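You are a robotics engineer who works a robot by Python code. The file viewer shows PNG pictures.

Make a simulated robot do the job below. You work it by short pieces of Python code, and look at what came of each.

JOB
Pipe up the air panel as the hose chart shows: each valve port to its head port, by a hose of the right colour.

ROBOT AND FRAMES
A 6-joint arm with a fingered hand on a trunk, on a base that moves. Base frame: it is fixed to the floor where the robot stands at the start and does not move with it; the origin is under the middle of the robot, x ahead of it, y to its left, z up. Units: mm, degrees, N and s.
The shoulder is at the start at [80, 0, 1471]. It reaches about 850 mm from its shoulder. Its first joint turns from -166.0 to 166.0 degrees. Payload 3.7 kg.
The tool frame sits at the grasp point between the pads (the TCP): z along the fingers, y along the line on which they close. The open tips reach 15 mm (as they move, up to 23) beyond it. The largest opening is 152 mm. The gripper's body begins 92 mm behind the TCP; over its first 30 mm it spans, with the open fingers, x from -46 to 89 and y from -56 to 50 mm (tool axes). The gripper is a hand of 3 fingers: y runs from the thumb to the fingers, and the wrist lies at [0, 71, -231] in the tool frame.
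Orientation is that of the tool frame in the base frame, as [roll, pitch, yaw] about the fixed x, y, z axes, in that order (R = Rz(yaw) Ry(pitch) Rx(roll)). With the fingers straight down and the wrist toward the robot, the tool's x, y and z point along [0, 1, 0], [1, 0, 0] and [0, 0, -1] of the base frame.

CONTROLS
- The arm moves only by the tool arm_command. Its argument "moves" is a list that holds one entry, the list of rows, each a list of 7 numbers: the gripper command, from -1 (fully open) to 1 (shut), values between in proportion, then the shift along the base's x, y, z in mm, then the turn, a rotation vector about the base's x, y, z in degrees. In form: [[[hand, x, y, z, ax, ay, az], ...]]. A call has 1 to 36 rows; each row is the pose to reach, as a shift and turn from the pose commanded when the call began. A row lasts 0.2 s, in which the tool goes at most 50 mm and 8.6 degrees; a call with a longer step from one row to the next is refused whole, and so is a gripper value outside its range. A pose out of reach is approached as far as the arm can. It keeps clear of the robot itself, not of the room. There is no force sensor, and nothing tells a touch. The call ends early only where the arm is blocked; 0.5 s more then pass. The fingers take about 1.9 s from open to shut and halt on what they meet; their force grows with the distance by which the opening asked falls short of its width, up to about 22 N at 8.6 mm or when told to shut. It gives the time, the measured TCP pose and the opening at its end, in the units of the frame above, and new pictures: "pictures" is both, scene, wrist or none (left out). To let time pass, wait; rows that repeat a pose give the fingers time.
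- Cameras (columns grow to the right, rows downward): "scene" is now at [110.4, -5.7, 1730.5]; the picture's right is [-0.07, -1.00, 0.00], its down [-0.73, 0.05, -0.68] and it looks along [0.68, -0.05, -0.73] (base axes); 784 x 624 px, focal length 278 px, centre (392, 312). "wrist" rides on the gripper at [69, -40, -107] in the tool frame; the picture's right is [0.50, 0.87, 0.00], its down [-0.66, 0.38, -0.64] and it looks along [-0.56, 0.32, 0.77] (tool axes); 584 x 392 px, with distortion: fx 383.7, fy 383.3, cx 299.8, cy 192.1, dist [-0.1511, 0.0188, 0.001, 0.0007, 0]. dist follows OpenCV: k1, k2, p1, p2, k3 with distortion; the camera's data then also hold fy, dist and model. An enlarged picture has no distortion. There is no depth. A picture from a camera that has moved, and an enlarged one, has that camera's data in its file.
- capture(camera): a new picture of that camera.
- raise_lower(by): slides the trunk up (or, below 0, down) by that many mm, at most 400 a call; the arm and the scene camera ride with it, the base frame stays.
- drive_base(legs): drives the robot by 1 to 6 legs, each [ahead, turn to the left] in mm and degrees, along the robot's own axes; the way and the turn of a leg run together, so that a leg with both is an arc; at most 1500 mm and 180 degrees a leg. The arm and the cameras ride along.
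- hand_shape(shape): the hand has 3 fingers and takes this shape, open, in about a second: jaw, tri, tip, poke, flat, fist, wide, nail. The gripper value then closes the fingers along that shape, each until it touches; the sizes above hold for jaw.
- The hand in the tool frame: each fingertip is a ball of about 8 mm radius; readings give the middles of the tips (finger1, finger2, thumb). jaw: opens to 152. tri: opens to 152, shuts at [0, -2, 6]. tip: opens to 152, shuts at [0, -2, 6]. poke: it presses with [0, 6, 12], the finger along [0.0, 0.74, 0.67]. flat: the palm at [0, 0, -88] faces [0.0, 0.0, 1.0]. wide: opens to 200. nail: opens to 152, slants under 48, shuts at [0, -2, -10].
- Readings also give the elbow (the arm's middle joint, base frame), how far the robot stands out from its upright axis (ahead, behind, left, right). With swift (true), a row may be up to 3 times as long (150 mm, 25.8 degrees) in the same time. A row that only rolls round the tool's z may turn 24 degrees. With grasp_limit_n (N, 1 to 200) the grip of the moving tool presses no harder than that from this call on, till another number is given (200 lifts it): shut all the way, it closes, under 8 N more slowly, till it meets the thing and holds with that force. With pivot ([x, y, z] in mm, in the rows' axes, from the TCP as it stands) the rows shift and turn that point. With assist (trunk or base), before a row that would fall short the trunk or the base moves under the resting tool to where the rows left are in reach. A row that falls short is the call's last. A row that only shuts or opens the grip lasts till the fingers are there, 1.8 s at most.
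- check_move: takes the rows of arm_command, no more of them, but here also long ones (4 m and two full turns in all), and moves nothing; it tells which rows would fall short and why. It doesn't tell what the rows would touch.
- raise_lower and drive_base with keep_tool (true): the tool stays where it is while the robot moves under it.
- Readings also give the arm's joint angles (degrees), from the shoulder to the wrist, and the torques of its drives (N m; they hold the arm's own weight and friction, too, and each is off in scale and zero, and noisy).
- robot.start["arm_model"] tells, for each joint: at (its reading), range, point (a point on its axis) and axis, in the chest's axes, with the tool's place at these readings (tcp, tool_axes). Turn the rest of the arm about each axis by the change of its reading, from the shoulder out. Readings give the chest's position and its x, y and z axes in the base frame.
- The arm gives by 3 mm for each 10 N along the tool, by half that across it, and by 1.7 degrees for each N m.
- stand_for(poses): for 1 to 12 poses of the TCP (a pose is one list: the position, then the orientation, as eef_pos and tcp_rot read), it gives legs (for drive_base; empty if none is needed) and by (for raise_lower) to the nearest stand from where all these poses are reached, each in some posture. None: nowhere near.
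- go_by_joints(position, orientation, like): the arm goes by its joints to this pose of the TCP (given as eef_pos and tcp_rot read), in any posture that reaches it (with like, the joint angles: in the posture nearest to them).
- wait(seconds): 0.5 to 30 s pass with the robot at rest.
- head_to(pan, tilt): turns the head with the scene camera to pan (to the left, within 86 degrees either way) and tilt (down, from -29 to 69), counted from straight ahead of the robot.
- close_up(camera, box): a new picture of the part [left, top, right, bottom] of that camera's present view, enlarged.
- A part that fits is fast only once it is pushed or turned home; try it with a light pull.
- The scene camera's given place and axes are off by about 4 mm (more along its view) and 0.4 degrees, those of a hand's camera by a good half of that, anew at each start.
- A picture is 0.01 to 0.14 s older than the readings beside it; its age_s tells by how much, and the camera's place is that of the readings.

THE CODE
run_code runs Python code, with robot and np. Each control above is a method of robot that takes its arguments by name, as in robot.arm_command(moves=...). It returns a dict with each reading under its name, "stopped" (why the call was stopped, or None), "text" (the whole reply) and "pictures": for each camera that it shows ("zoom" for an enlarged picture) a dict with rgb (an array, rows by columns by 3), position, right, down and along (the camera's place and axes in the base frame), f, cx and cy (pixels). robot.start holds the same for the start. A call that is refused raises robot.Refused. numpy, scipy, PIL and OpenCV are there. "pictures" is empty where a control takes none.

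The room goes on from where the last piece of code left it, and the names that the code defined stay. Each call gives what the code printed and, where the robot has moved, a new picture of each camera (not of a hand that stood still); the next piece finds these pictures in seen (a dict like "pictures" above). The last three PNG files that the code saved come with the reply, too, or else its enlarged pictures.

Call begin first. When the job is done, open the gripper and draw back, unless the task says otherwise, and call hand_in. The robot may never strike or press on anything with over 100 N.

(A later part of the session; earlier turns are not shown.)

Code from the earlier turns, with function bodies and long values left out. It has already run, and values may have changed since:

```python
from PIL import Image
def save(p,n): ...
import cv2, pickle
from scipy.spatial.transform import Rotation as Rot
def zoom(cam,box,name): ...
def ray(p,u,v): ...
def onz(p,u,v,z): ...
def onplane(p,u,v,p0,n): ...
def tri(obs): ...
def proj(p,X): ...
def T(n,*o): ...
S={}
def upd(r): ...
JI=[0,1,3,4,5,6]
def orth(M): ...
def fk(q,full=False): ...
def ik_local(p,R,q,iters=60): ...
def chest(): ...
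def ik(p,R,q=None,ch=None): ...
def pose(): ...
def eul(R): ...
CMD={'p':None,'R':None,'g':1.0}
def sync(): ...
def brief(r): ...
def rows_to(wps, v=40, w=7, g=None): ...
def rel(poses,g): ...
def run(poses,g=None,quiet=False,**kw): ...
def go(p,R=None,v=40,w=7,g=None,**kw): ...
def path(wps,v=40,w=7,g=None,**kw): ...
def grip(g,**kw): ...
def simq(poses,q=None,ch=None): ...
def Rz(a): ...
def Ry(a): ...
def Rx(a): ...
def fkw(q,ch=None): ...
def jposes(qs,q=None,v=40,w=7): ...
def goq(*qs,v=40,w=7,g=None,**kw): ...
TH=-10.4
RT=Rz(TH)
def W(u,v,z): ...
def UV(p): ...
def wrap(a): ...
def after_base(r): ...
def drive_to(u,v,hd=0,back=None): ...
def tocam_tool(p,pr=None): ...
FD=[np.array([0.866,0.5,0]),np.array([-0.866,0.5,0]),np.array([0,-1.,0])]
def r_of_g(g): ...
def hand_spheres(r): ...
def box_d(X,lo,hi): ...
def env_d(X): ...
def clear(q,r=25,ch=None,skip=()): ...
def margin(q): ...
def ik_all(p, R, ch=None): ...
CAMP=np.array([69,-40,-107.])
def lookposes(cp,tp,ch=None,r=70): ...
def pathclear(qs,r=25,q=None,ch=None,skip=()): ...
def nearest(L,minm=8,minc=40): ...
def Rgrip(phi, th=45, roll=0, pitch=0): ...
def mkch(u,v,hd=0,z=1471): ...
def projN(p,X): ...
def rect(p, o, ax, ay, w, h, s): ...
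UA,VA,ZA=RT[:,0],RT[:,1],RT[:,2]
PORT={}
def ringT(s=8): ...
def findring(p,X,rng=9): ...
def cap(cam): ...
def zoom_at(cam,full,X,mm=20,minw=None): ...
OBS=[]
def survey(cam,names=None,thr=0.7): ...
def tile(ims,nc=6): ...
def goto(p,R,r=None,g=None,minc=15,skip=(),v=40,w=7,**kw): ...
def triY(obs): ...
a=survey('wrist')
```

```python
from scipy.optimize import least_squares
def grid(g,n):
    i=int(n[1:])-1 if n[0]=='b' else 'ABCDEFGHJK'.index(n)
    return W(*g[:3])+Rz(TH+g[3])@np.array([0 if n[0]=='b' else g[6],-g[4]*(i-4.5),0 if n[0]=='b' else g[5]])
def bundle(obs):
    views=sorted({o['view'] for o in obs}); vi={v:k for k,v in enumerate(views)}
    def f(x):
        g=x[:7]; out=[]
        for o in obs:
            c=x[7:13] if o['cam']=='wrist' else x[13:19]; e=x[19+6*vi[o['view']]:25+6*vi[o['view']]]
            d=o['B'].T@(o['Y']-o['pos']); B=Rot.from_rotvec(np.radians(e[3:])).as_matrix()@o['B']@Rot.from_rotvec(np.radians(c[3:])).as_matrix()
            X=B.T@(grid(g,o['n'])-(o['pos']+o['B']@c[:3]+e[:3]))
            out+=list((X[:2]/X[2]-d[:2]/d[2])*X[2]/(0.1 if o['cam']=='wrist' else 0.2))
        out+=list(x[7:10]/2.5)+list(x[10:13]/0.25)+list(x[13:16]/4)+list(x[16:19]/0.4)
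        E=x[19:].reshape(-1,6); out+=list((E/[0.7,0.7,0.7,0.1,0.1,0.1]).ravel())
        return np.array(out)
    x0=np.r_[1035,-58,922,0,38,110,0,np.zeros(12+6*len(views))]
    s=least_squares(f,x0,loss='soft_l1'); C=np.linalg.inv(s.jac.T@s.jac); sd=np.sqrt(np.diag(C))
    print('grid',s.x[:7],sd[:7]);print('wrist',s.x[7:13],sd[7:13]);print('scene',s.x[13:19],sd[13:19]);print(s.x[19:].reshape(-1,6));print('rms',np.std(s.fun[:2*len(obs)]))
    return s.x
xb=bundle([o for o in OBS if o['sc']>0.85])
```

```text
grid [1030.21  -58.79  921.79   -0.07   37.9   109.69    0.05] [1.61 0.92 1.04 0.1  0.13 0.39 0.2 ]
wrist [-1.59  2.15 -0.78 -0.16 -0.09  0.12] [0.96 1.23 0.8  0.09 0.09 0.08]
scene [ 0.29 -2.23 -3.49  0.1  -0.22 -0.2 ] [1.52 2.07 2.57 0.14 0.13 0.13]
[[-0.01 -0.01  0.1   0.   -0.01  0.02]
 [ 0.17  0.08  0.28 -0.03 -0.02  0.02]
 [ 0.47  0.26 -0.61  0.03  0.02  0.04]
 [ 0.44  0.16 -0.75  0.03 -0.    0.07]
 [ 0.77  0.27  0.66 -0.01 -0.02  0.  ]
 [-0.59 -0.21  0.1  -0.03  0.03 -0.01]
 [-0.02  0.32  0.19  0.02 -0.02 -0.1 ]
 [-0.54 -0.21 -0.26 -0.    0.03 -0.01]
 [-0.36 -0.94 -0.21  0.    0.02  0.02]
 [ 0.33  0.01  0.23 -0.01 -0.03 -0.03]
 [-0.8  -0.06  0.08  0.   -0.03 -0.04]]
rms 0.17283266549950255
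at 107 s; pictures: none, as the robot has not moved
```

```python
def bundle2(obs):
    views=sorted({o['view'] for o in obs}); vi={v:k for k,v in enumerate(views)}
    def f(x):
        g=np.r_[x[:4],38,110,0]; out=[]
        for o in obs:
            c=x[7:13] if o['cam']=='wrist' else x[13:19]; e=x[19+6*vi[o['view']]:25+6*vi[o['view']]]
            d=o['B'].T@(o['Y']-o['pos']); B=Rot.from_rotvec(np.radians(e[3:])).as_matrix()@o['B']@Rot.from_rotvec(np.radians(c[3:])).as_matrix()
            X=B.T@(grid(g,o['n'])-(o['pos']+o['B']@c[:3]+e[:3]))
            out+=list((X[:2]/X[2]-d[:2]/d[2])*X[2]/(0.05 if o['cam']=='wrist' else 0.15))
        out+=list(x[4:7])+list(x[7:10]/2.5)+list(x[10:13]/0.25)+list(x[13:16]/4)+list(x[16:19]/0.4)
        E=x[19:].reshape(-1,6); out+=list((E/[0.6,0.6,0.6,0.06,0.06,0.06]).ravel())
        return np.array(out)
    x0=np.r_[1031,-58,922,0,0,0,0,np.zeros(12+6*len(views))]
    s=least_squares(f,x0,loss='soft_l1'); C=np.linalg.inv(s.jac.T@s.jac); sd=np.sqrt(np.diag(C))
    print('grid',s.x[:4],sd[:4]);print('wrist',s.x[7:13],sd[7:13]);print('scene',s.x[13:19],sd[13:19]);print('rms',np.std(s.fun[:2*len(obs)]))
    return s.x
xb=bundle2([o for o in OBS if o['sc']>0.85])
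G=np.r_[xb[:4],38,110,0]
for n in PORT: PORT[n]=grid(G,n)
CAL={'wrist':xb[7:13],'scene':xb[13:19]}
def corr(p,cam):
    if p is None or p.get('corr'): return p
    d=dict(p); B=orth(np.c_[p['right'],p['down'],p['along']]); c=CAL[cam]
    d['position']=np.array(p['position'])+B@c[:3]; B=B@Rot.from_rotvec(np.radians(c[3:])).as_matrix()
    d['right'],d['down'],d['along']=B.T; d['corr']=True; return d
def capc(cam): return corr(cap(cam),cam)
def zoomc(cam,full,X,mm=20,minw=None): return corr(zoom_at(cam,full,X,mm,minw),cam)
ZT=860.
def topview(p,u0,u1,v0,v1,s=1.5,z=None,step=50):
    z=ZT+5 if z is None else z
    im=np.ascontiguousarray(rect(p,W((u0+u1)/2,(v0+v1)/2,z),-VA,-UA,v1-v0,u1-u0,s))
    for u in range(int(np.ceil(u0/step))*step,int(u1)+1,step):
        y=int((u1-u)*s); cv2.putText(im,str(u),(0,y+4),0,0.35,(255,255,0),1)
        for v in range(int(np.ceil(v0/step))*step,int(v1)+1,step): cv2.drawMarker(im,(int((v1-v)*s),y),(0,0,0),0,5,1)
    for v in range(int(np.ceil(v0/step))*step,int(v1)+1,step): cv2.putText(im,str(v),(int((v1-v)*s)-12,10),0,0.35,(255,255,0),1)
    return im
def show(im,n='z.png'): Image.fromarray(im).save(n)
for th in(45,):
  for phi in(-90,):
    p=W(945,-390,ZT+16+60); R=Rgrip(phi,th)
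    print([(q,clear(q,40)) for q in ik_all(p,R)],[(q,clear(q,30,skip=(('tip','table'),('dist','table'),('j3','table'),('mid','table')))) for q in ik_all(p-[0,0,60],R)])
z=corr(robot.close_up(camera='scene',box=[420,290,560,440])['pictures']['zoom'],'scene')
show(topview(z,750,1100,-560,-150,2))
```

```text
grid [1030.9   -58.79  921.38   -0.08] [1.12 0.82 0.69 0.07]
wrist [-1.49  1.95 -0.84 -0.16 -0.07  0.13] [0.83 1.08 0.7  0.05 0.03 0.05]
scene [ 0.17 -2.47 -5.39  0.12 -0.22 -0.2 ] [1.25 1.37 1.06 0.07 0.09 0.08]
rms 0.3179292100884409
[(array([ 26.58,  30.63,   0.  ,  51.38,  -4.53, -42.44, 113.73]), (49.7, 'tip', 'table'))] []
at 107 s; pictures: z.png
```

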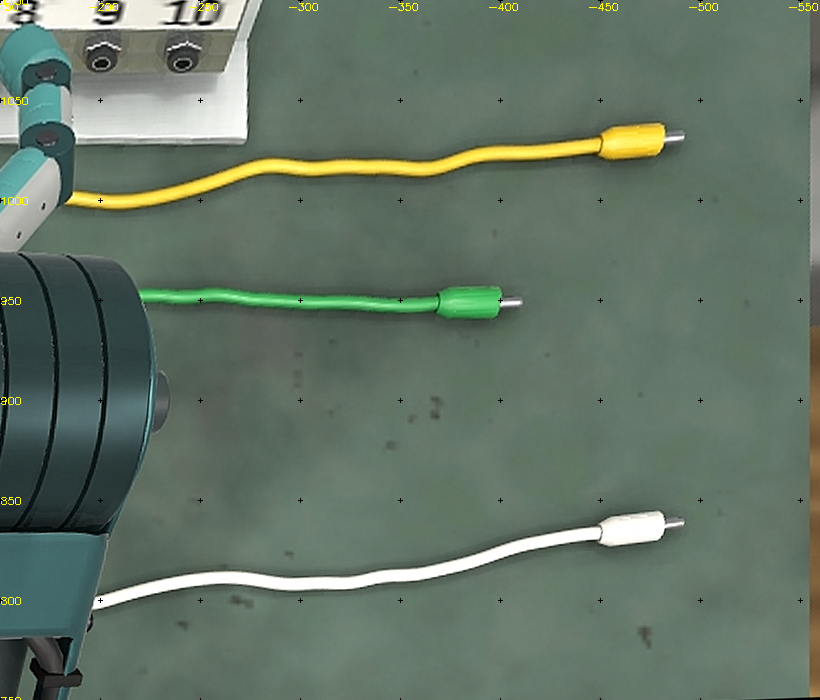

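```python
TSK=(('tip','table'),('dist','table'),('j3','table'),('mid','table'))
def best_z(poses,r=25,zs=range(1470,1149,-40),base=None,skip=TSK):
    c,C=chest() if base is None else mkch(*base)
    for z in zs:
        ch=(np.array([c[0],c[1],z]),C); out=[]
        for p,R in poses:
            qs=ik_all(p,R,ch); qs=[q for q in qs if abs(q[0])<100]
            if qs:
                q=max(qs,key=lambda q:margin(q)-0.2*abs(q[4])); out.append((np.round(q[JI]).astype(int).tolist(),round(margin(q)),clear(q,r,ch,skip)))
            else: out.append(None)
        print(z,out)
best_z([(W(949,-385,876),Rgrip(-90)),(W(1015,-116,927),Rgrip(0)),(W(1015,-116,1037),Rgrip(0))])
```

```text
1470 [None, ([18, 23, 62, 39, -78, 24], 37, (-10.9, 'tip', 'botman')), ([18, 23, 86, 39, -97, 39], 18, (-10.9, 'tip', 'topman'))]
1430 [([26, 33, 43, -6, -36, 116], 41, (13.3, 'j2', 'table')), ([18, 22, 73, 39, -85, 30], 30, (-10.9, 'tip', 'botman')), ([18, 25, 92, 40, -103, 44], 12, (-10.9, 'tip', 'topman'))]
1390 [([26, 30, 58, -5, -48, 114], 56, (13.3, 'j2', 'table')), ([18, 23, 81, 38, -92, 36], 23, (-10.9, 'tip', 'botman')), ([18, 28, 97, 41, -108, 49], 7, (-10.9, 'tip', 'topman'))]
1350 [([26, 29, 68, -4, -57, 113], 58, (13.3, 'j2', 'table')), ([18, 24, 88, 39, -98, 41], 17, (-10.9, 'tip', 'botman')), ([18, 31, 100, 43, -114, 54], 1, (-10.9, 'tip', 'topman'))]
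1310 [([26, 29, 76, -4, -66, 113], 49, (13.3, 'j2', 'table')), ([18, 26, 93, 40, -104, 46], 11, (-10.9, 'tip', 'botman')), None]
1270 [([26, 31, 82, -4, -73, 112], 42, (13.3, 'j2', 'table')), ([18, 29, 98, 41, -110, 51], 5, (-10.9, 'tip', 'botman')), None]
1230 [([26, 33, 87, -4, -81, 112], 34, (13.3, 'j2', 'table')), ([18, 32, 101, 43, -115, 56], 0, (-10.9, 'tip', 'botman')), None]
1190 [([26, 36, 91, -4, -87, 111], 28, (13.3, 'j2', 'table')), None, None]
1150 [([26, 40, 94, -4, -94, 111], 21, (-9.8, 'elbow', 'table')), None, None]
at 107 s; pictures: none, as the robot has not moved
```

```python
def trunk(z,**kw):
    by=z-S['chest position'][2]
    if abs(by)>5: upd(robot.raise_lower(by=float(by),**kw)); sync()
trunk(1410)
VW=[]
for p,R in [(W(949,-385,940),Rgrip(-90)),(W(949,-375,915),Rgrip(-90)),(W(935,-385,925),Rgrip(-50,35)),(W(930,-385,925),Rgrip(-120,40))]:
    try:
        goto(p,R,g=0.3); f=capc('wrist'); z=zoomc('wrist',f,W(949,-390,867),28); VW.append(z)
    except RuntimeError as e: print(e)
show(tile([z['rgb'] for z in VW if z],2))
```

```text
clearance (2.0, 'cam', 'topman')
clearance (-0.4, 'cam', 'topman')
t 111.1 stop None pos [847.4, -546.4, 927.8] rot [160.6, -29.5, -25.0] w 53.0 q [40.7, 27.9, 0.0, 72.5, 30.9, -82.9, 61.4]
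t 113.8 stop None pos [842.9, -545.9, 925.3] rot [156.9, -33.5, -93.0] w 53.0 q [23.9, 39.7, 0.0, 48.5, -22.2, -57.5, 152.3]
at 114 s; pictures: scene, wrist, z.png
```

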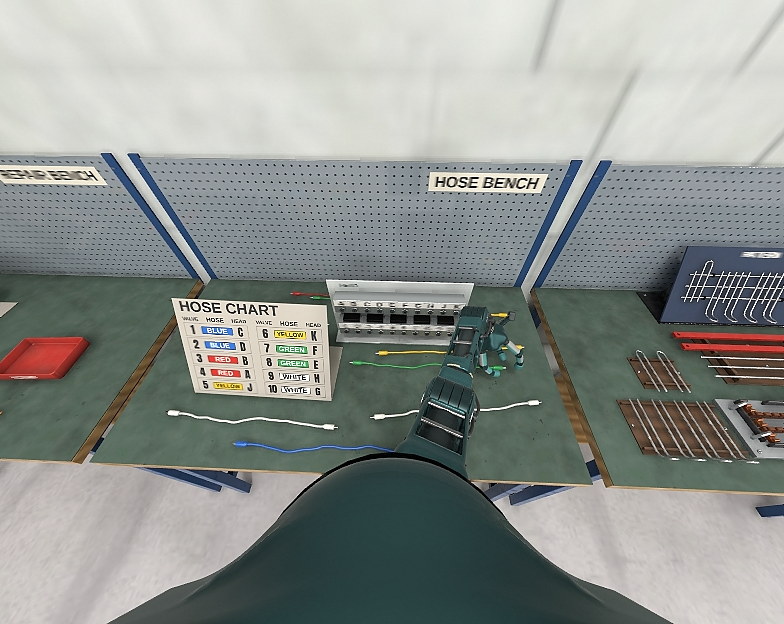

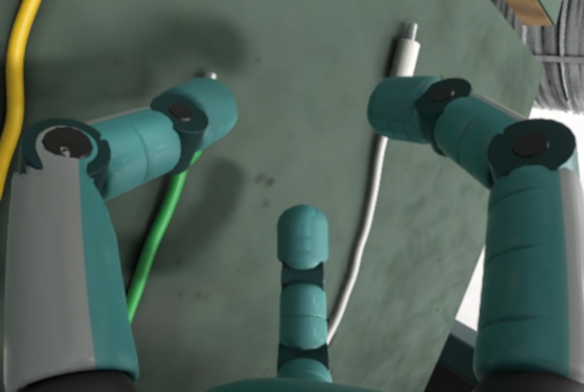

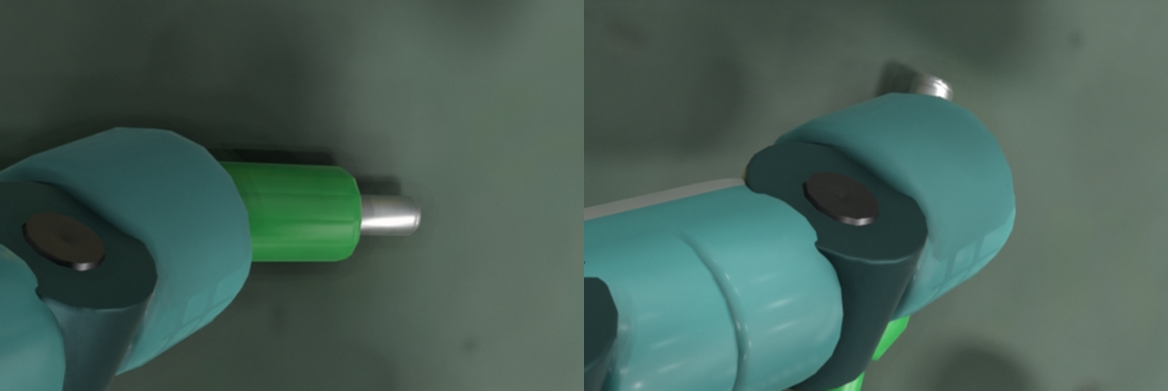

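```python
LOS=np.array([0,0,6.])-CAMP; LOS/=np.linalg.norm(LOS)
VW=[]; C0=W(949,-388,867)
for R,d in [(Rgrip(-120,40),70),(Rgrip(-50,35),60),(Rgrip(-90),80),(Rgrip(-90),50)]:
    try:
        goto(C0-R@LOS*d,R,g=0.3); f=capc('wrist'); z=zoomc('wrist',f,C0,22); VW.append(z)
    except RuntimeError as e: print(e)
show(tile([z['rgb'] for z in VW if z],2))
```

```text
no ik
t 116.4 stop None pos [880.1, -525.5, 918.1] rot [160.2, -29.5, -25.1] w 53.0 q [35.7, 29.1, 0.0, 68.3, 29.4, -77.5, 64.1]
clearance (0.5, 'body', 'topman')
clearance (14.9, 'tip', 'table')
at 116 s; pictures: scene, wrist, z.png
```

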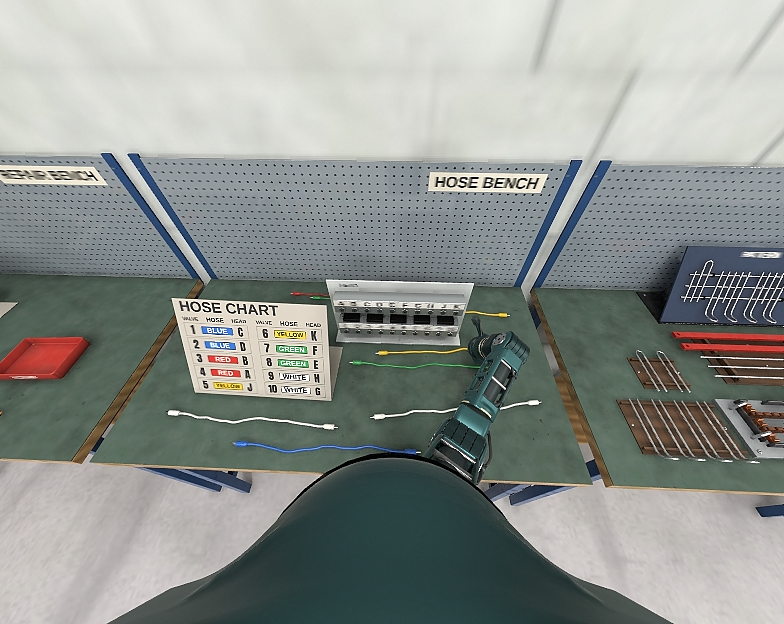

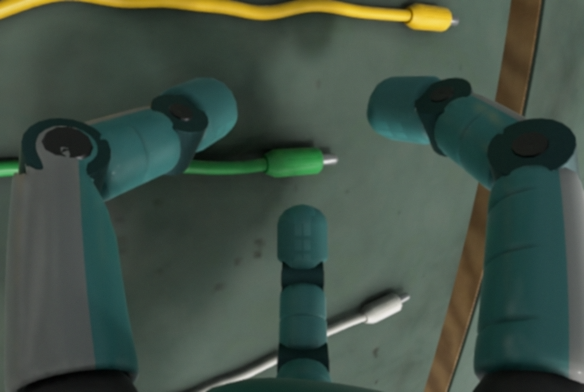

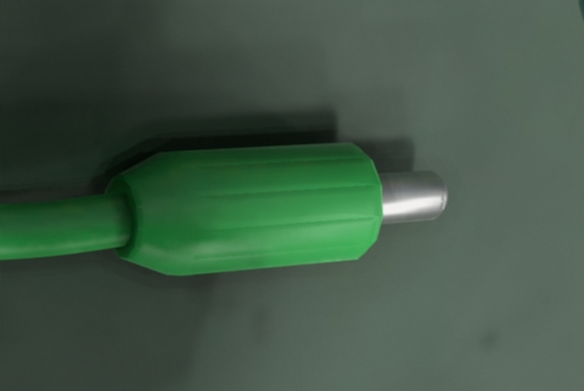

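```python
from scipy.ndimage import map_coordinates
DIM=np.array([12.,3.,7.2,24.,30.,4.3])  # stub len, stub r, body r, cyl len, body len, taper r
def pframe(a):
    a=a/np.linalg.norm(a); e1=np.cross([0.05,0.1,1],a); e1/=np.linalg.norm(e1); return a,e1,np.cross(a,e1)
def prof(D): # list of (s forward, r)
    return [(D[0],D[1]-0.25),(0,D[1]),(0,D[2]-0.25),(-D[3],D[2]),(-D[4],D[5])]
def samples(p,c,a,D):
    a,e1,e2=pframe(a); C=np.array(p['position']); out=[]
    def sil(s,r,slope):
        w=C-(c+a*s); A_,B_=w@e1,w@e2; k=(r+slope*(w@a))/np.hypot(A_,B_)
        if abs(k)>=1: return None
        b=np.arctan2(B_,A_); return b,np.arccos(k)
    def add(kind,t,al): out.append((kind,t,al))
    for kind,ts in(('stub',np.linspace(0.1,0.92,10)),('body',np.linspace(0.05,0.95,20)),('taper',np.linspace(0.2,0.85,5))):
        for t in ts:
            s,r=spos(kind,t,D); sl=(D[2]-D[5])/(D[4]-D[3]) if kind=='taper' else 0
            x=sil(s,r,sl)
            if x:
                add(kind,t,x[0]+x[1]); add(kind,t,x[0]-x[1])
    for kind,sg,n in(('tiprim',1,9),('frontrim',1,14),('rearrim',-1,8)):
        s,r=spos(kind,0,D); w=C-(c+a*s); b=np.arctan2(w@e2,w@e1)
        if sg*(w@a)>0: b+=np.pi
        for d in np.linspace(-1.1,1.1,n): add(kind,0,b+d)
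    X=spts(out,c,a,D); uv=projN(p,X); N=[]
    for (kind,t,al),x,u in zip(out,X,uv):
        rad=np.cos(al)*e1+np.sin(al)*e2
        if 'rim' in kind: tg=np.cross(a,rad); o=a*(1 if kind!='rearrim' else -1)
        else:
            tg=a+rad*((D[2]-D[5])/(D[4]-D[3]) if kind=='taper' else 0); o=rad
        d=projN(p,[x+tg*0.1,x+o*0.1])-u; n=np.array([-d[0,1],d[0,0]]); n/=np.linalg.norm(n)
        N.append(n if n@d[1]>0 else -n)
    # drop those hidden by / inside the other part
    al=np.linspace(0,2*np.pi,24,endpoint=False); ring=np.cos(al)[:,None]*e1+np.sin(al)[:,None]*e2; pr=prof(D)
    hull=lambda L:cv2.convexHull(projN(p,np.vstack([c+a*s+ring*r for s,r in L])).astype(np.float32))
    hb=hull(pr[2:]); hs=hull(pr[:2]); hh=hull([(-D[4],3.2),(-D[4]-15,3.2)]); keep=[]
    for k,((kind,t,_),u) in enumerate(zip(out,uv)):
        u=(float(u[0]),float(u[1]))
        if kind in('stub','tiprim') and cv2.pointPolygonTest(hb,u,True)>-2: continue
        if kind=='frontrim' and (C-c)@a>0 and cv2.pointPolygonTest(hs,u,True)>-2: continue
        if kind=='rearrim' and cv2.pointPolygonTest(hh,u,True)>-2: continue
        keep.append(k)
    return [out[k] for k in keep],uv[keep],np.array(N)[keep]
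def spos(kind,t,D):
    if kind=='stub': return t*D[0],D[1]
    if kind=='body': return -t*D[3],D[2]
    if kind=='taper': return -D[3]-t*(D[4]-D[3]),D[2]+t*(D[5]-D[2])
    if kind=='tiprim': return D[0],D[1]-0.25
    if kind=='frontrim': return 0,D[2]-0.25
    return -D[4],D[5]
def spts(sm,c,a,D):
    a,e1,e2=pframe(a); sr=np.array([spos(k,t,D) for k,t,_ in sm],float); al=np.array([x[2] for x in sm])
    return c+sr[:,:1]*a+sr[:,1:]*(np.cos(al)[:,None]*e1+np.sin(al)[:,None]*e2)
def colmask(rgb,col):
    h=cv2.cvtColor(cv2.GaussianBlur(rgb,(0,0),1.0),cv2.COLOR_RGB2HSV).astype(int); H,Sa,V=h[...,0]*2,h[...,1],h[...,2]
    return {'g':(H>105)&(H<150)&(Sa>105)&(V>35),'y':(H>35)&(H<62)&(Sa>130)&(V>60),'r':((H>345)|(H<15))&(Sa>120)&(V>40),'b':(H>200)&(H<235)&(Sa>115)&(V>45),'w':(Sa<45)&(V>125),'f':(H>160)&(H<192)&(Sa>75)}[col]
def prep(p,col):
    if p.get('prep')==col: return
    lab=cv2.cvtColor(cv2.GaussianBlur(p['rgb'],(0,0),1.0).astype(np.float32)/255,cv2.COLOR_RGB2Lab)
    p['lab']=lab; p['cm']=colmask(p['rgb'],col); p['fm']=colmask(p['rgb'],'f'); p['prep']=col
def edges(p,sm,uv,N,rng,col):
    H,Wd=p['rgb'].shape[:2]; ts=np.arange(-rng-3,rng+3.01,0.5); XY=uv[:,None]+N[:,None]*ts[None,:,None]
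    co=[XY[...,1],XY[...,0]]; lab=np.stack([map_coordinates(p['lab'][...,k],co,order=1,mode='nearest') for k in range(3)],-1)
    cm=map_coordinates(p['cm'].astype(float),co,order=0,mode='nearest'); fm=map_coordinates(p['fm'].astype(float),co,order=0,mode='nearest'); E=[];ok=[]
    for k,(kind,_,_) in enumerate(sm):
        metal=kind in('stub','tiprim'); wl=1.0 if metal or col=='w' else 0.35
        d=(lab[k,4:]-lab[k,:-4])*[wl,1,1]; g=np.linalg.norm(d,axis=1); tt=ts[2:-2]; idx=np.arange(2,len(ts)-2)
        ins=np.clip(idx-7,0,len(ts)-1); outs=np.clip(idx+9,0,len(ts)-1)
        if metal: good=(fm[k,ins]<0.5)&(np.hypot(lab[k,ins,1],lab[k,ins,2])<9)
        else: good=(cm[k,ins]>0.5)&(cm[k,outs]<0.5)
        sc=g*good*np.exp(-0.5*(tt/(rng*0.9))**2)*(np.abs(tt)<=rng); j=np.argmax(sc)
        fine=sc[j]>2.0 and 0<j<len(g)-1 and 3<uv[k,0]<Wd-3 and 3<uv[k,1]<H-3
        if fine:
            lo,hi=max(0,j-3),min(len(g),j+4); w=g[lo:hi]**3; t=(tt[lo:hi]*w).sum()/w.sum()
        else: t=0
        E.append(uv[k]+N[k]*t); ok.append(fine)
    return np.array(E),np.array(ok)
def fitplug(views,c,a,col,dims=False,prior=None,rngs=(3.5,2.5,1.5,1.0,0.6,0.4),verbose=True):
    # prior: function(c,a)->residual list
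    c=np.array(c,float);a=np.array(a,float);a/=np.linalg.norm(a);D=DIM.copy()
    for p in views: prep(p,col)
    for rg in rngs:
        data=[]
        for p in views:
            ppm=p['f']/((c-p['position'])@p['along']); sm,uv,N=samples(p,c,a,D); E,ok=edges(p,sm,uv,N,max(2.5,rg*ppm),col)
            if ok.sum()>3: data.append((p,[s for s,o in zip(sm,ok) if o],E[ok],N[ok],ppm,len(sm)))
        if not data: return None
        _,e1,e2=pframe(a)
        def un(x):
            aa=a+x[3]*e1/20+x[4]*e2/20; return c+x[:3],aa/np.linalg.norm(aa),(D+x[5:] if dims else D)
        def f(x):
            cc,aa,DD=un(x); o=[((projN(p,spts(sm,cc,aa,DD))-E)*N).sum(1)/ppm/max(0.12,rg*0.15) for p,sm,E,N,ppm,_ in data]
            return np.concatenate(o+[x/4]+([np.array(prior(cc,aa),float)] if prior else []))
        s=least_squares(f,np.zeros(11 if dims else 5),loss='cauchy'); c,a,D=un(s.x)
    n=sum(len(d[1]) for d in data); res=s.fun[:n]*max(0.12,rg*0.15); inl=np.abs(res)<0.3
    if verbose: print('fit: pts',n,'/',sum(d[5] for d in data),'inl',inl.sum(),'rms',round(float(res[inl].std()),2),D if dims else '')
    return dict(c=c,a=a,D=D,n=int(inl.sum()),data=data)
def overlay(p,c,a,D=None,data=None):
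    im=p['rgb'].copy(); sm,uv,N=samples(p,c,a,DIM if D is None else D)
    for u in uv: cv2.circle(im,(int(round(u[0])),int(round(u[1]))),2,(255,0,255),-1)
    return im
for R,d in [(Rgrip(-90,35),70),(Rgrip(-100,20),90),(Rgrip(-30,55),110)]:
    try:
        goto(C0-R@LOS*d,R,g=0.3,minc=10); f=capc('wrist'); z=zoomc('wrist',f,C0,22); VW.append(z)
    except RuntimeError as e: print(e)
F=fitplug(VW,W(949,-399,867),-VA,'g',dims=True)
print(UV(F['c']),UV(F['a']))
show(tile([overlay(p,F['c'],F['a'],F['D']) for p in VW],2))
```

```text
t 118.1 stop None pos [899.0, -543.1, 925.9] rot [160.5, -29.7, -65.2] w 53.0 q [26.4, 38.1, 0.0, 53.7, 4.6, -56.3, 113.5]
t 119.4 stop None pos [903.5, -570.0, 945.6] rot [169.7, -17.3, -78.7] w 53.0 q [32.7, 52.1, 0.0, 33.9, 16.6, -55.8, 117.2]
t 122.2 stop None pos [854.7, -477.6, 944.1] rot [143.9, -45.0, 5.3] w 53.0 q [40.0, 10.6, 0.0, 92.3, 38.4, -78.7, 35.2]
fit: pts 298 / 352 inl 248 rms 0.13 [11.01  2.22  6.97 24.11 31.11  3.87]
[ 948.16 -398.6   865.36] [-0.01 -1.   -0.01]
at 122 s; pictures: scene, wrist, z.png
```

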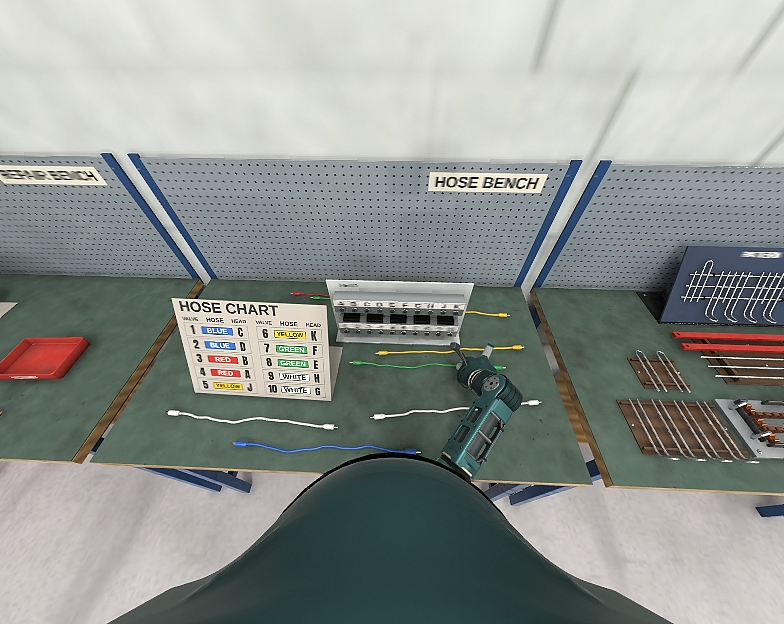

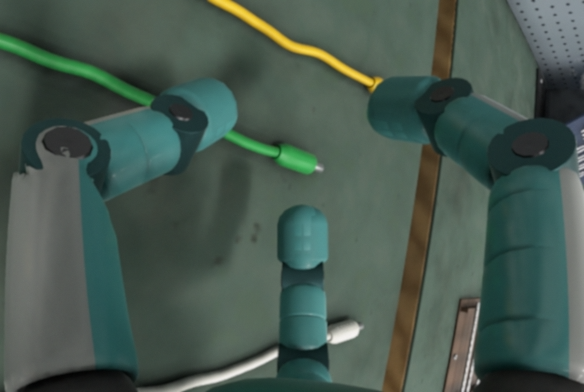

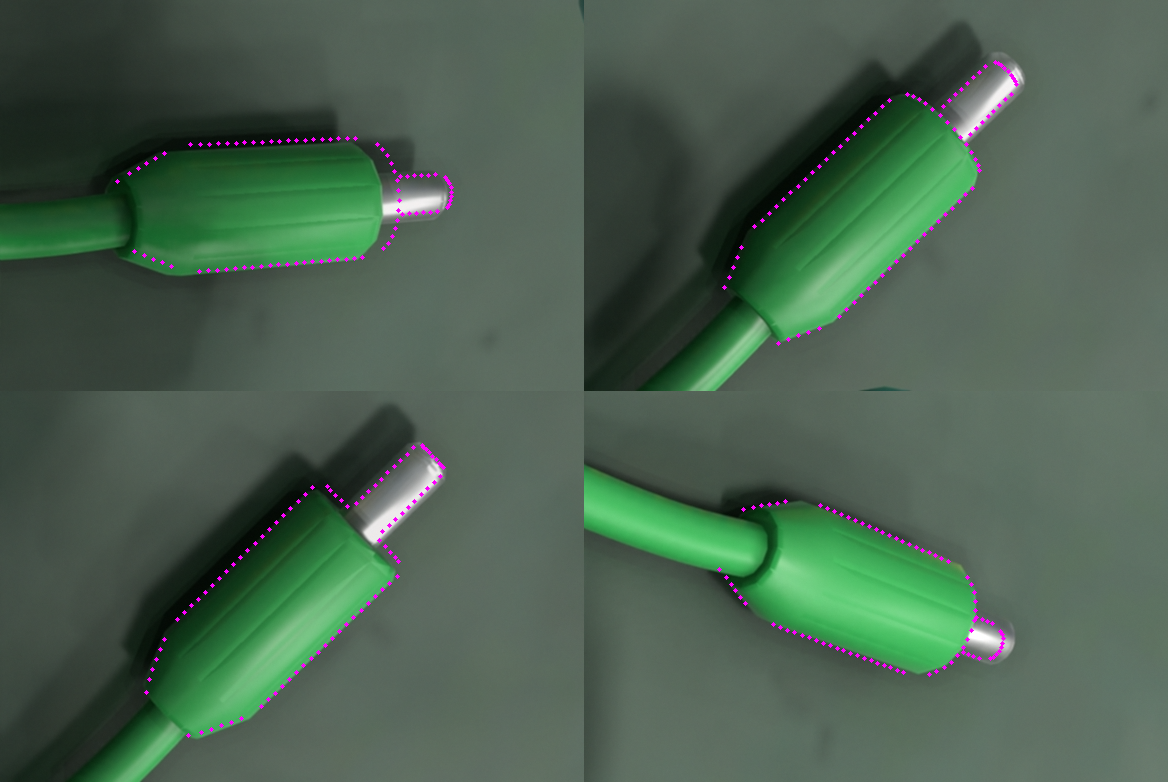

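```python
DIM=np.array([12.,2.85,6.9,24.,31.,4.0]); ZT=858.6; ZP=865.4
F1=FD[0]/np.linalg.norm(FD[0])
PIN=-8.5*F1+np.array([0,0,6.])
def heading(a): 
    a=UV(a); return float(np.degrees(np.arctan2(a[1],a[0])))
def grasp_pose(c,a,s=20,th=45,dz=1.2,roll=0):
    R=Rgrip(heading(a),th,roll); pin=c-a*s+[0,0,dz]; return pin-R@PIN,R
c0,a0=F['c'].copy(),F['a'].copy(); a0[2]=0; a0/=np.linalg.norm(a0)
p,R=grasp_pose(c0,a0)
goto(p+[0,0,50]+UA*-10,Rgrip(-70,40),g=0.5,minc=8)
goto(p+[0,0,30],R,g=0.5,minc=5)
go(p+[0,0,8],R,v=8)
f=capc('wrist'); z=zoomc('wrist',f,c0-a0*10,28)
Ft=fitplug([z],c0,a0,'g',prior=lambda c,a:[(c[2]-ZP)/0.1,a[2]/0.005]); print(UV(Ft['c']),heading(Ft['a']))
show(overlay(z,Ft['c'],Ft['a']))
```

```text
t 124.0 stop None pos [851.3, -544.2, 927.7] rot [157.1, -33.7, -43.2] w 36.6 q [33.5, 24.0, 0.0, 76.7, 17.8, -67.7, 84.2]
t 125.2 stop None pos [863.3, -545.2, 907.5] rot [152.9, -37.8, -61.5] w 37.1 q [25.1, 29.2, 0.0, 61.0, -6.0, -51.1, 115.7]
t 126.2 stop None pos [862.7, -546.6, 887.3] rot [152.9, -37.8, -61.4] w 37.1 q [25.1, 30.0, 0.0, 55.2, -6.4, -46.0, 116.2]
fit: pts 75 / 89 inl 74 rms 0.06 
[ 950.18 -396.31  867.79] -90.83056137075789
at 126 s; pictures: scene, wrist, z.png
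```

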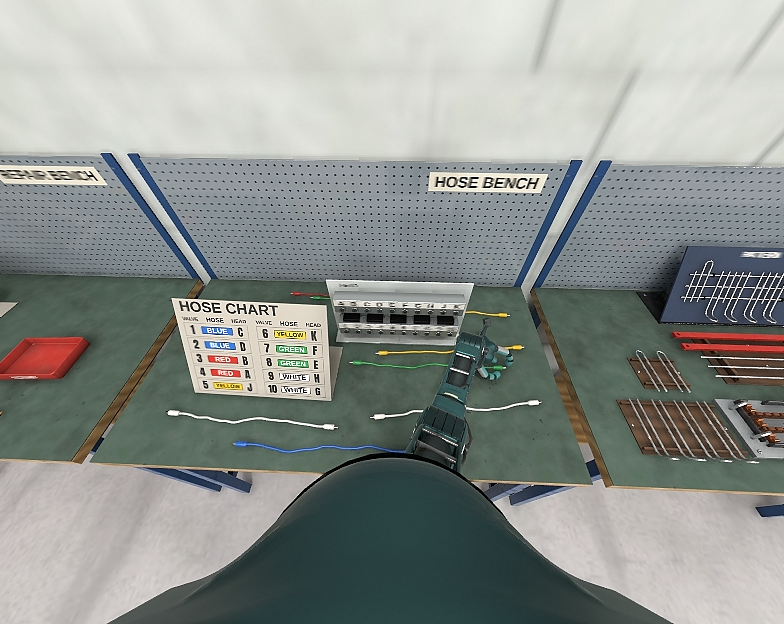

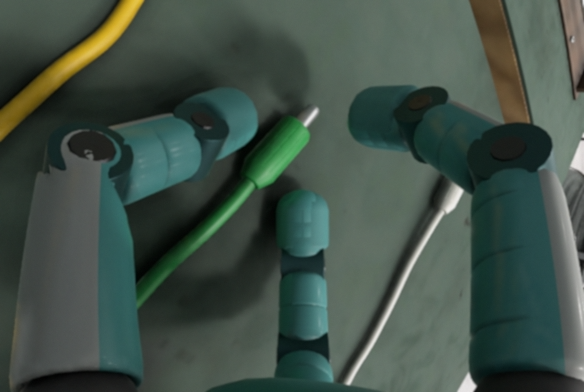

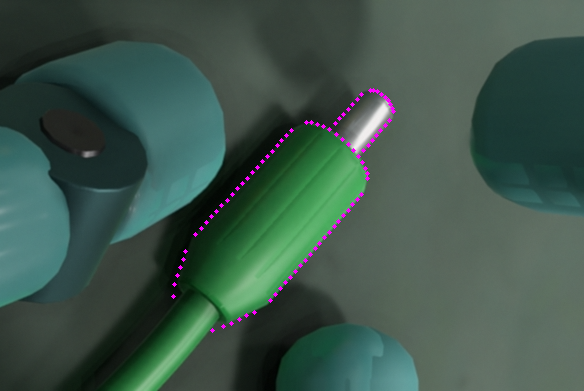

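```python
def fitplug(views,c,a,col,dims=False,prior=None,rngs=(3.5,2.5,1.5,1.0,0.6,0.4),verbose=True):
    c=np.array(c,float);a=np.array(a,float);a/=np.linalg.norm(a);D=DIM.copy()
    for p in views: prep(p,col)
    for rg in rngs:
        data=[]
        for p in views:
            ppm=p['f']/((c-p['position'])@p['along']); sm,uv,N=samples(p,c,a,D); E,ok=edges(p,sm,uv,N,max(2.5,rg*ppm),col)
            if ok.sum()>3: data.append((p,[s for s,o in zip(sm,ok) if o],E[ok],N[ok],ppm,len(sm)))
        if not data: return None
        _,e1,e2=pframe(a); sg=max(0.15,rg*0.15)
        def un(x):
            aa=a+x[3]*e1/20+x[4]*e2/20; return c+x[:3],aa/np.linalg.norm(aa),(D+x[5:] if dims else D)
        def raw(x):
            cc,aa,DD=un(x); return np.concatenate([((projN(p,spts(sm,cc,aa,DD))-E)*N).sum(1)/ppm for p,sm,E,N,ppm,_ in data])
        def f(x):
            cc,aa,DD=un(x); r=raw(x)/sg; r=0.4*np.sign(r)*np.sqrt(np.log1p(r*r))
            return np.concatenate([r,x/10]+([np.array(prior(cc,aa),float)] if prior else []))
        s=least_squares(f,np.zeros(11 if dims else 5)); res=raw(s.x); c,a,D=un(s.x)
    inl=np.abs(res)<0.3
    if verbose: print('fit: pts',len(res),'/',sum(d[5] for d in data),'inl',inl.sum(),'rms',round(float(res[inl].std()),2),D if dims else '')
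    return dict(c=c,a=a,D=D,n=int(inl.sum()),data=data)
tabprior=lambda c,a:[(c[2]-ZP)/0.1,a[2]/0.005]
for dz in(8,6,5,4,3,2,1,0):
    go(p+[0,0,dz],R,v=8,quiet=True)
    f=capc('wrist'); z=zoomc('wrist',f,c0-a0*10,28); zt=tocam_tool(z)
    Ft=fitplug([z],c0,a0,'g',prior=tabprior,verbose=False)
    ray_=Ft['c']-z['position']; Bc=np.c_[z['right'],z['down'],z['along']]; d=Bc.T@ray_
    print(dz,'meas-cmd',UV(pose()[0]-CMD['p']),'img',np.round(d[:2]/d[2]*130,2),UV(Ft['c']),Ft['n'],S['fingertips'],S['joint torques'])
go(p+[0,0,6],R,v=8,quiet=True)
show(overlay(z,Ft['c'],Ft['a']))
```

```text
8 meas-cmd [-1.53 -1.28  2.39] img [ -1.14 -22.28] [ 949.   -397.75  865.41] 78 [[24.4, 14.0, 5.9], [-22.3, 12.7, 6.0], [0.0, -26.9, 6.0]] [-0.65, 13.8, 0.14, 6.22, -0.17, 0.43, -0.13]
6 meas-cmd [-1.18 -1.01  2.09] img [ -0.15 -22.14] [ 948.49 -397.77  865.41] 72 [[24.4, 14.0, 5.9], [-22.3, 12.7, 6.0], [0.0, -26.9, 6.0]] [-0.59, 14.23, 0.24, 5.63, -0.24, 0.46, -0.01]
5 meas-cmd [-0.92  0.36  2.89] img [  0.44 -21.8 ] [ 948.5  -398.53  865.41] 73 [[24.4, 14.0, 5.9], [-22.3, 12.7, 6.0], [0.3, -25.9, 5.4]] [-0.49, 11.96, 0.1, 4.66, 0.07, 0.14, 0.06]
4 meas-cmd [-1.5   0.76  3.79] img [  0.53 -22.42] [ 948.47 -398.57  865.41] 78 [[24.4, 14.0, 5.9], [-22.3, 12.7, 6.0], [0.3, -25.9, 5.4]] [-1.07, 11.77, 0.22, 4.99, 0.08, -0.06, 0.11]
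3 meas-cmd [-0.91  0.87  4.39] img [  1.09 -21.98] [ 948.81 -398.61  865.41] 78 [[24.4, 14.0, 5.9], [-22.3, 12.7, 6.0], [0.3, -25.9, 5.4]] [0.3, 11.27, 0.13, 4.66, 0.09, -0.04, 0.03]
2 meas-cmd [0.63 0.24 5.09] img [  0.96 -21.82] [ 948.7  -398.54  865.41] 73 [[24.4, 14.0, 5.9], [-22.3, 12.7, 6.0], [1.1, -26.1, 5.0]] [-0.78, 11.56, 0.26, 3.81, 0.4, 0.08, 0.11]
1 meas-cmd [-1.33  0.39  6.89] img [  1.03 -22.23] [ 947.78 -397.89  865.41] 73 [[24.4, 14.0, 5.9], [-22.3, 12.7, 6.0], [-0.5, -25.3, 5.5]] [-0.42, 9.43, 0.19, 3.31, 0.57, -0.17, 0.21]
0 meas-cmd [-0.9   0.26  7.59] img [  1.24 -22.05] [ 948.12 -397.84  865.41] 68 [[24.4, 14.0, 5.9], [-22.3, 12.7, 6.0], [-0.5, -25.3, 5.5]] [-0.4, 10.54, 0.18, 3.0, 0.47, 0.02, 0.17]
at 131 s; pictures: scene, wrist, z.png
```

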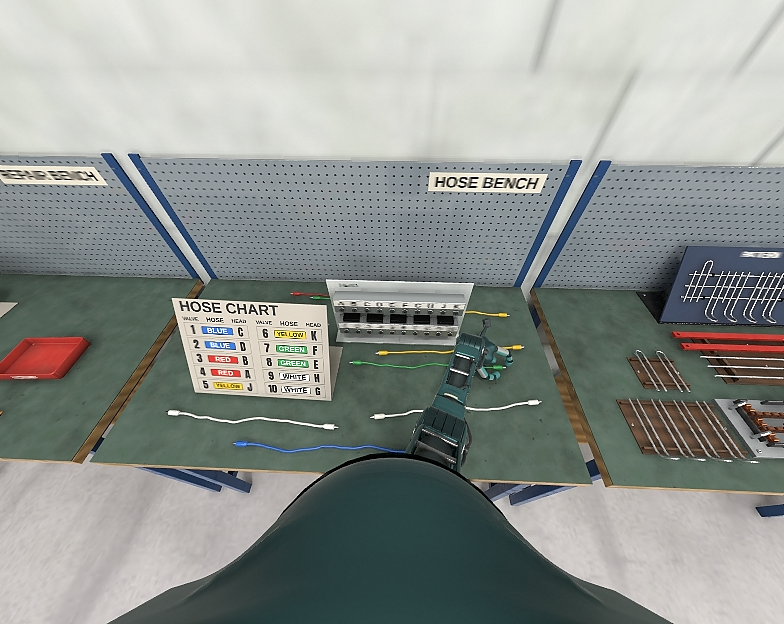

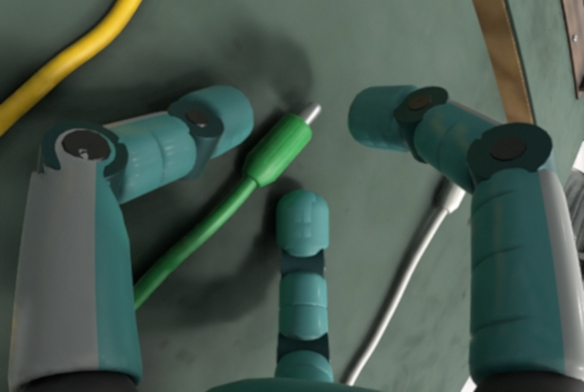

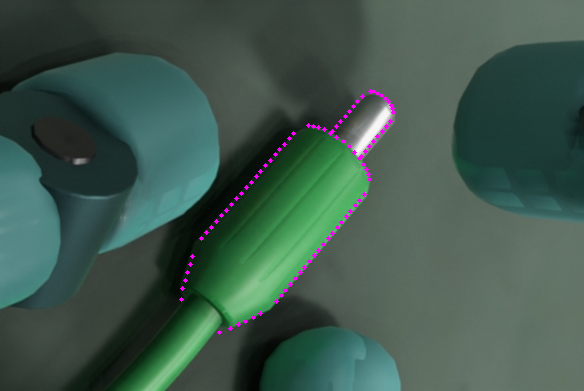

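```python
def look(col,c,a,mm=28,prior=None,**kw):
    f=capc('wrist'); z=zoomc('wrist',f,c-a*8,mm); Ft=fitplug([z],c,a,col,prior=prior,**kw); return Ft,z
ims=[]
go(p+[0,0,3.5]+UA*1.0,R,g=0.68); grip(0.68); ims.append(zoomc('wrist',capc('wrist'),c0-a0*10,28)['rgb']); print(S['fingertips'])
go(p+[0,0,2]+UA*1.0,R,g=0.86); grip(0.86); grip(0.86); ims.append(zoomc('wrist',capc('wrist'),c0-a0*10,28)['rgb']); print(S['fingertips'])
go(p+[0,0,14],R,v=4); ims.append(zoomc('wrist',capc('wrist'),c0-a0*10+[0,0,12],28)['rgb']); print(S['fingertips'])
go(p+[0,0,60],R,v=10); ims.append(zoomc('wrist',capc('wrist'),c0-a0*10+[0,0,58],28)['rgb']); print(S['fingertips'])
show(tile(ims,2))
```

```text
t 132.1 stop None pos [864.7, -545.0, 882.4] rot [153.0, -37.7, -61.5] w 23.6 q [25.0, 30.6, 0.0, 52.9, -6.7, -44.4, 116.6]
t 133.3 stop None pos [865.5, -544.4, 881.5] rot [153.0, -37.9, -61.5] w 25.0 q [24.9, 30.6, 0.0, 53.0, -6.8, -44.3, 116.8]
[[17.5, 9.8, 5.3], [-18.2, 10.8, 6.7], [0.3, -19.1, 5.4]]
t 134.0 stop None pos [864.6, -543.4, 880.6] rot [152.9, -37.7, -61.4] w 13.7 q [24.9, 30.5, 0.0, 52.6, -6.7, -44.0, 116.7]
t 134.9 stop None pos [864.6, -545.4, 878.7] rot [152.9, -37.8, -61.4] w 16.0 q [25.0, 30.6, 0.0, 52.4, -6.7, -43.9, 116.7]
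t 135.6 stop None pos [864.6, -545.3, 878.7] rot [152.9, -37.8, -61.4] w 15.9 q [25.0, 30.6, 0.0, 52.4, -6.8, -43.9, 116.7]
[[4.9, 2.7, 1.6], [-13.3, 5.7, 4.7], [0.0, -13.2, 5.2]]
t 136.8 stop None pos [862.4, -545.0, 890.5] rot [153.0, -37.8, -61.3] w 14.5 q [25.1, 29.5, 0.0, 57.0, -6.2, -47.3, 116.0]
[[3.9, 1.4, 1.0], [-13.3, 5.7, 4.7], [0.0, -13.2, 5.2]]
t 138.3 stop None pos [862.5, -544.2, 936.4] rot [152.9, -37.7, -61.4] w 13.9 q [25.0, 28.5, 0.0, 68.9, -5.4, -58.2, 114.7]
[[6.2, 3.7, 3.0], [-13.2, 8.5, 6.4], [0.2, -13.7, 5.3]]
at 138 s; pictures: scene, wrist, z.png
```

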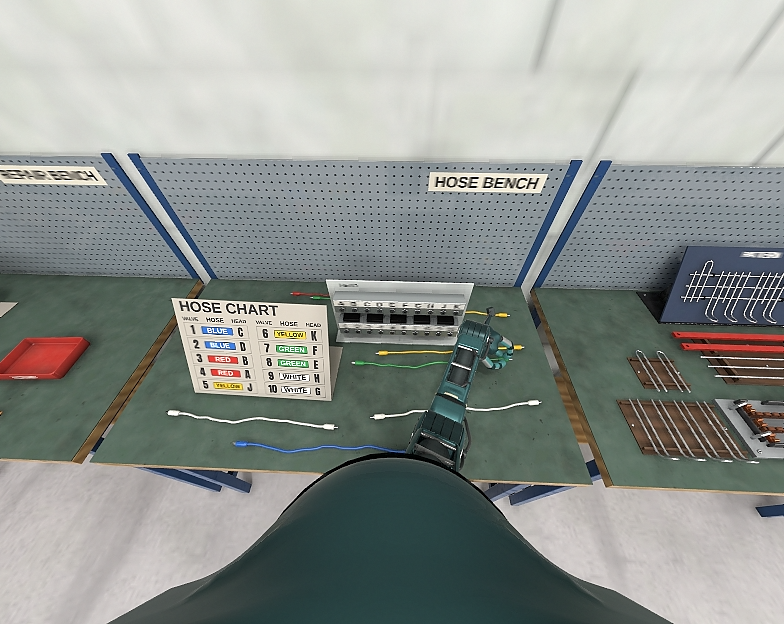

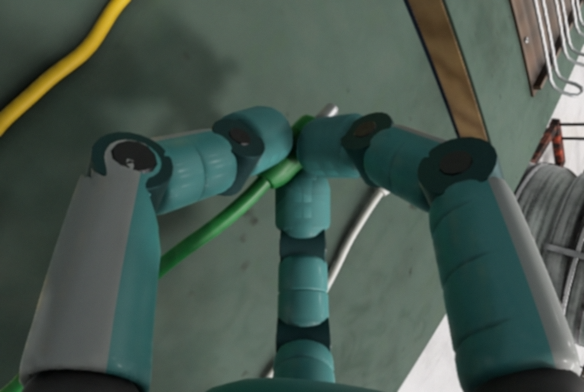

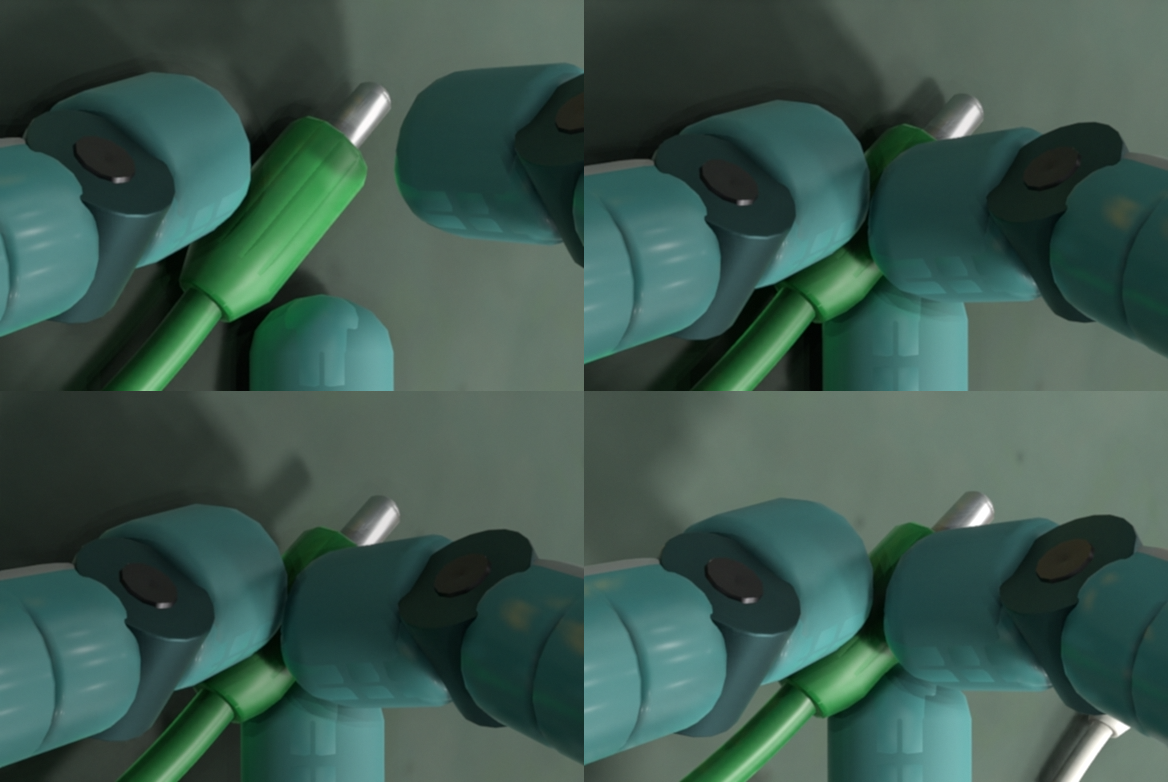

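```python
go(W(880,-400,1000),R,v=20)
f=capc('scene'); z=zoomc('scene',f,pose()[0],60,minw=66); print(S['fingertips'])
zw=zoomc('wrist',capc('wrist'),pose()[0]+pose()[1]@[0,0,10],28)
show(tile([z['rgb'],zw['rgb']],2))
```

```text
t 139.9 stop None pos [793.3, -550.8, 1000.3] rot [152.9, -37.7, -61.4] w 13.9 q [31.4, 21.0, 0.0, 95.4, -0.6, -76.8, 107.0]
[[8.2, 5.0, 3.2], [-13.2, 8.5, 6.4], [-0.1, -13.2, 5.5]]
at 140 s; pictures: scene, wrist, z.png
```

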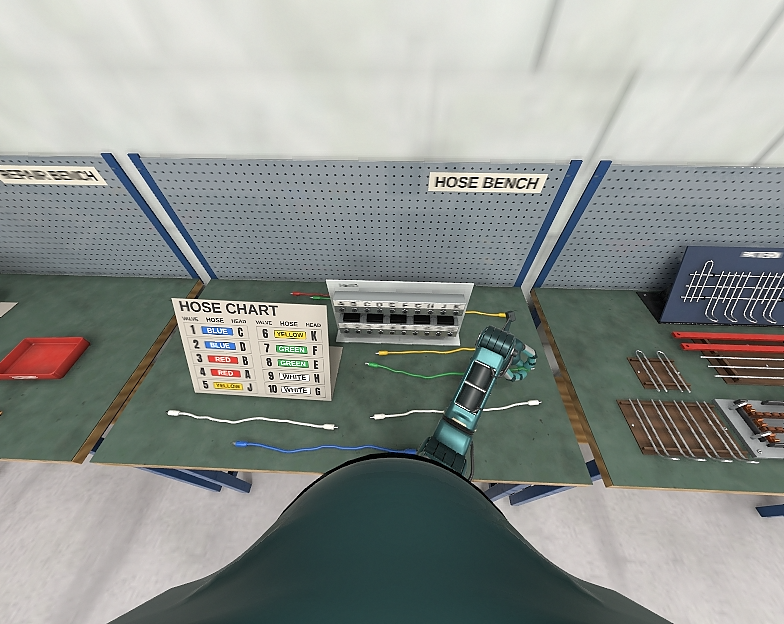

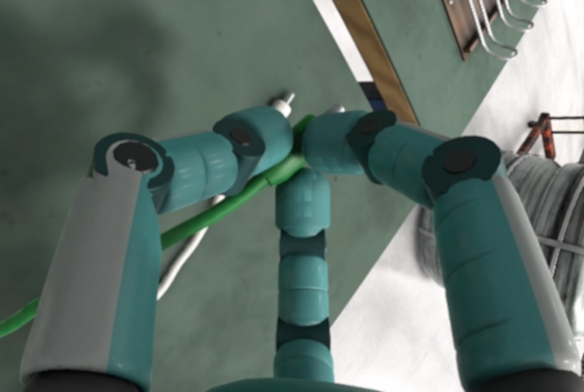

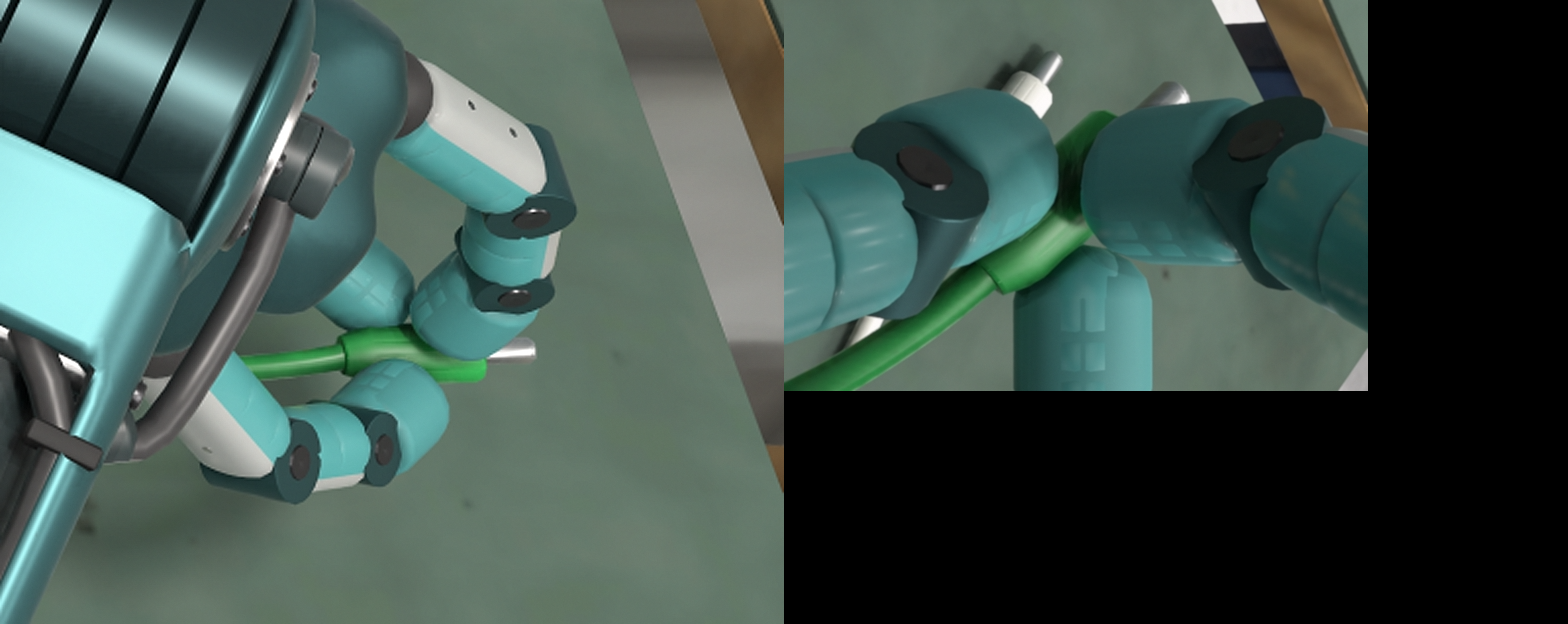

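```python
def inhand_report(ct,at):
    # in nominal grip frame (45 deg): forward,left,up relative to pinch point
    Rg=RT.T@Rgrip(0); c=Rg@(ct-PIN); a=Rg@at
    print('in hand: front face',c,'tip',c+12*a,'yaw %.1f pitch %.1f'%(np.degrees(np.arctan2(a[1],a[0])),np.degrees(np.arcsin(a[2]))))
Rg0=RT.T@Rgrip(0)
IH={'c':PIN+Rg0.T@np.array([20,0,-1.2]),'a':Rg0.T@np.array([1.,0,0])}
def meas2(col,rngs=(5,3.5,2.5,1.5,1.0,0.6,0.4),cams=('wrist','scene')):
    pp,RR=pose(); c=pp+RR@IH['c']; a=RR@IH['a']; vs=[]
    if 'wrist' in cams: vs.append(zoomc('wrist',capc('wrist'),c-a*8,24))
    if 'scene' in cams: vs.append(zoomc('scene',capc('scene'),c-a*8,30,minw=50))
    Fh=fitplug(vs,c,a,col,rngs=rngs)
    IH['c']=RR.T@(Fh['c']-pp); IH['a']=RR.T@Fh['a']; inhand_report(IH['c'],IH['a'])
    return Fh,vs
Fh,vs=meas2('g'); im1=tile([overlay(v,Fh['c'],Fh['a']) for v in vs],2)
upd(robot.wait(seconds=5)); print(S['fingertips'])
Fh,vs=meas2('g')
show(im1)
```

```text
fit: pts 85 / 186 inl 72 rms 0.12 
in hand: front face [23.02 -1.44 -0.62] tip [34.66 -1.31  2.28] yaw 0.6 pitch 14.0
[[11.0, 7.1, 6.3], [-12.6, 7.0, 5.9], [0.0, -13.1, 6.4]]
Traceback (most recent call last):
  File "code34", line 17, in <module>
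    Fh,vs=meas2('g')
          ~~~~~^^^^^
  File "code34", line 13, in meas2
    IH['c']=RR.T@(Fh['c']-pp); IH['a']=RR.T@Fh['a']; inhand_report(IH['c'],IH['a'])
                  ~~^^^^^
TypeError: 'NoneType' object is not subscriptable
at 146 s; pictures: scene, wrist, 346_zoom.png, 349_zoom.png, 351_zoom.png
```

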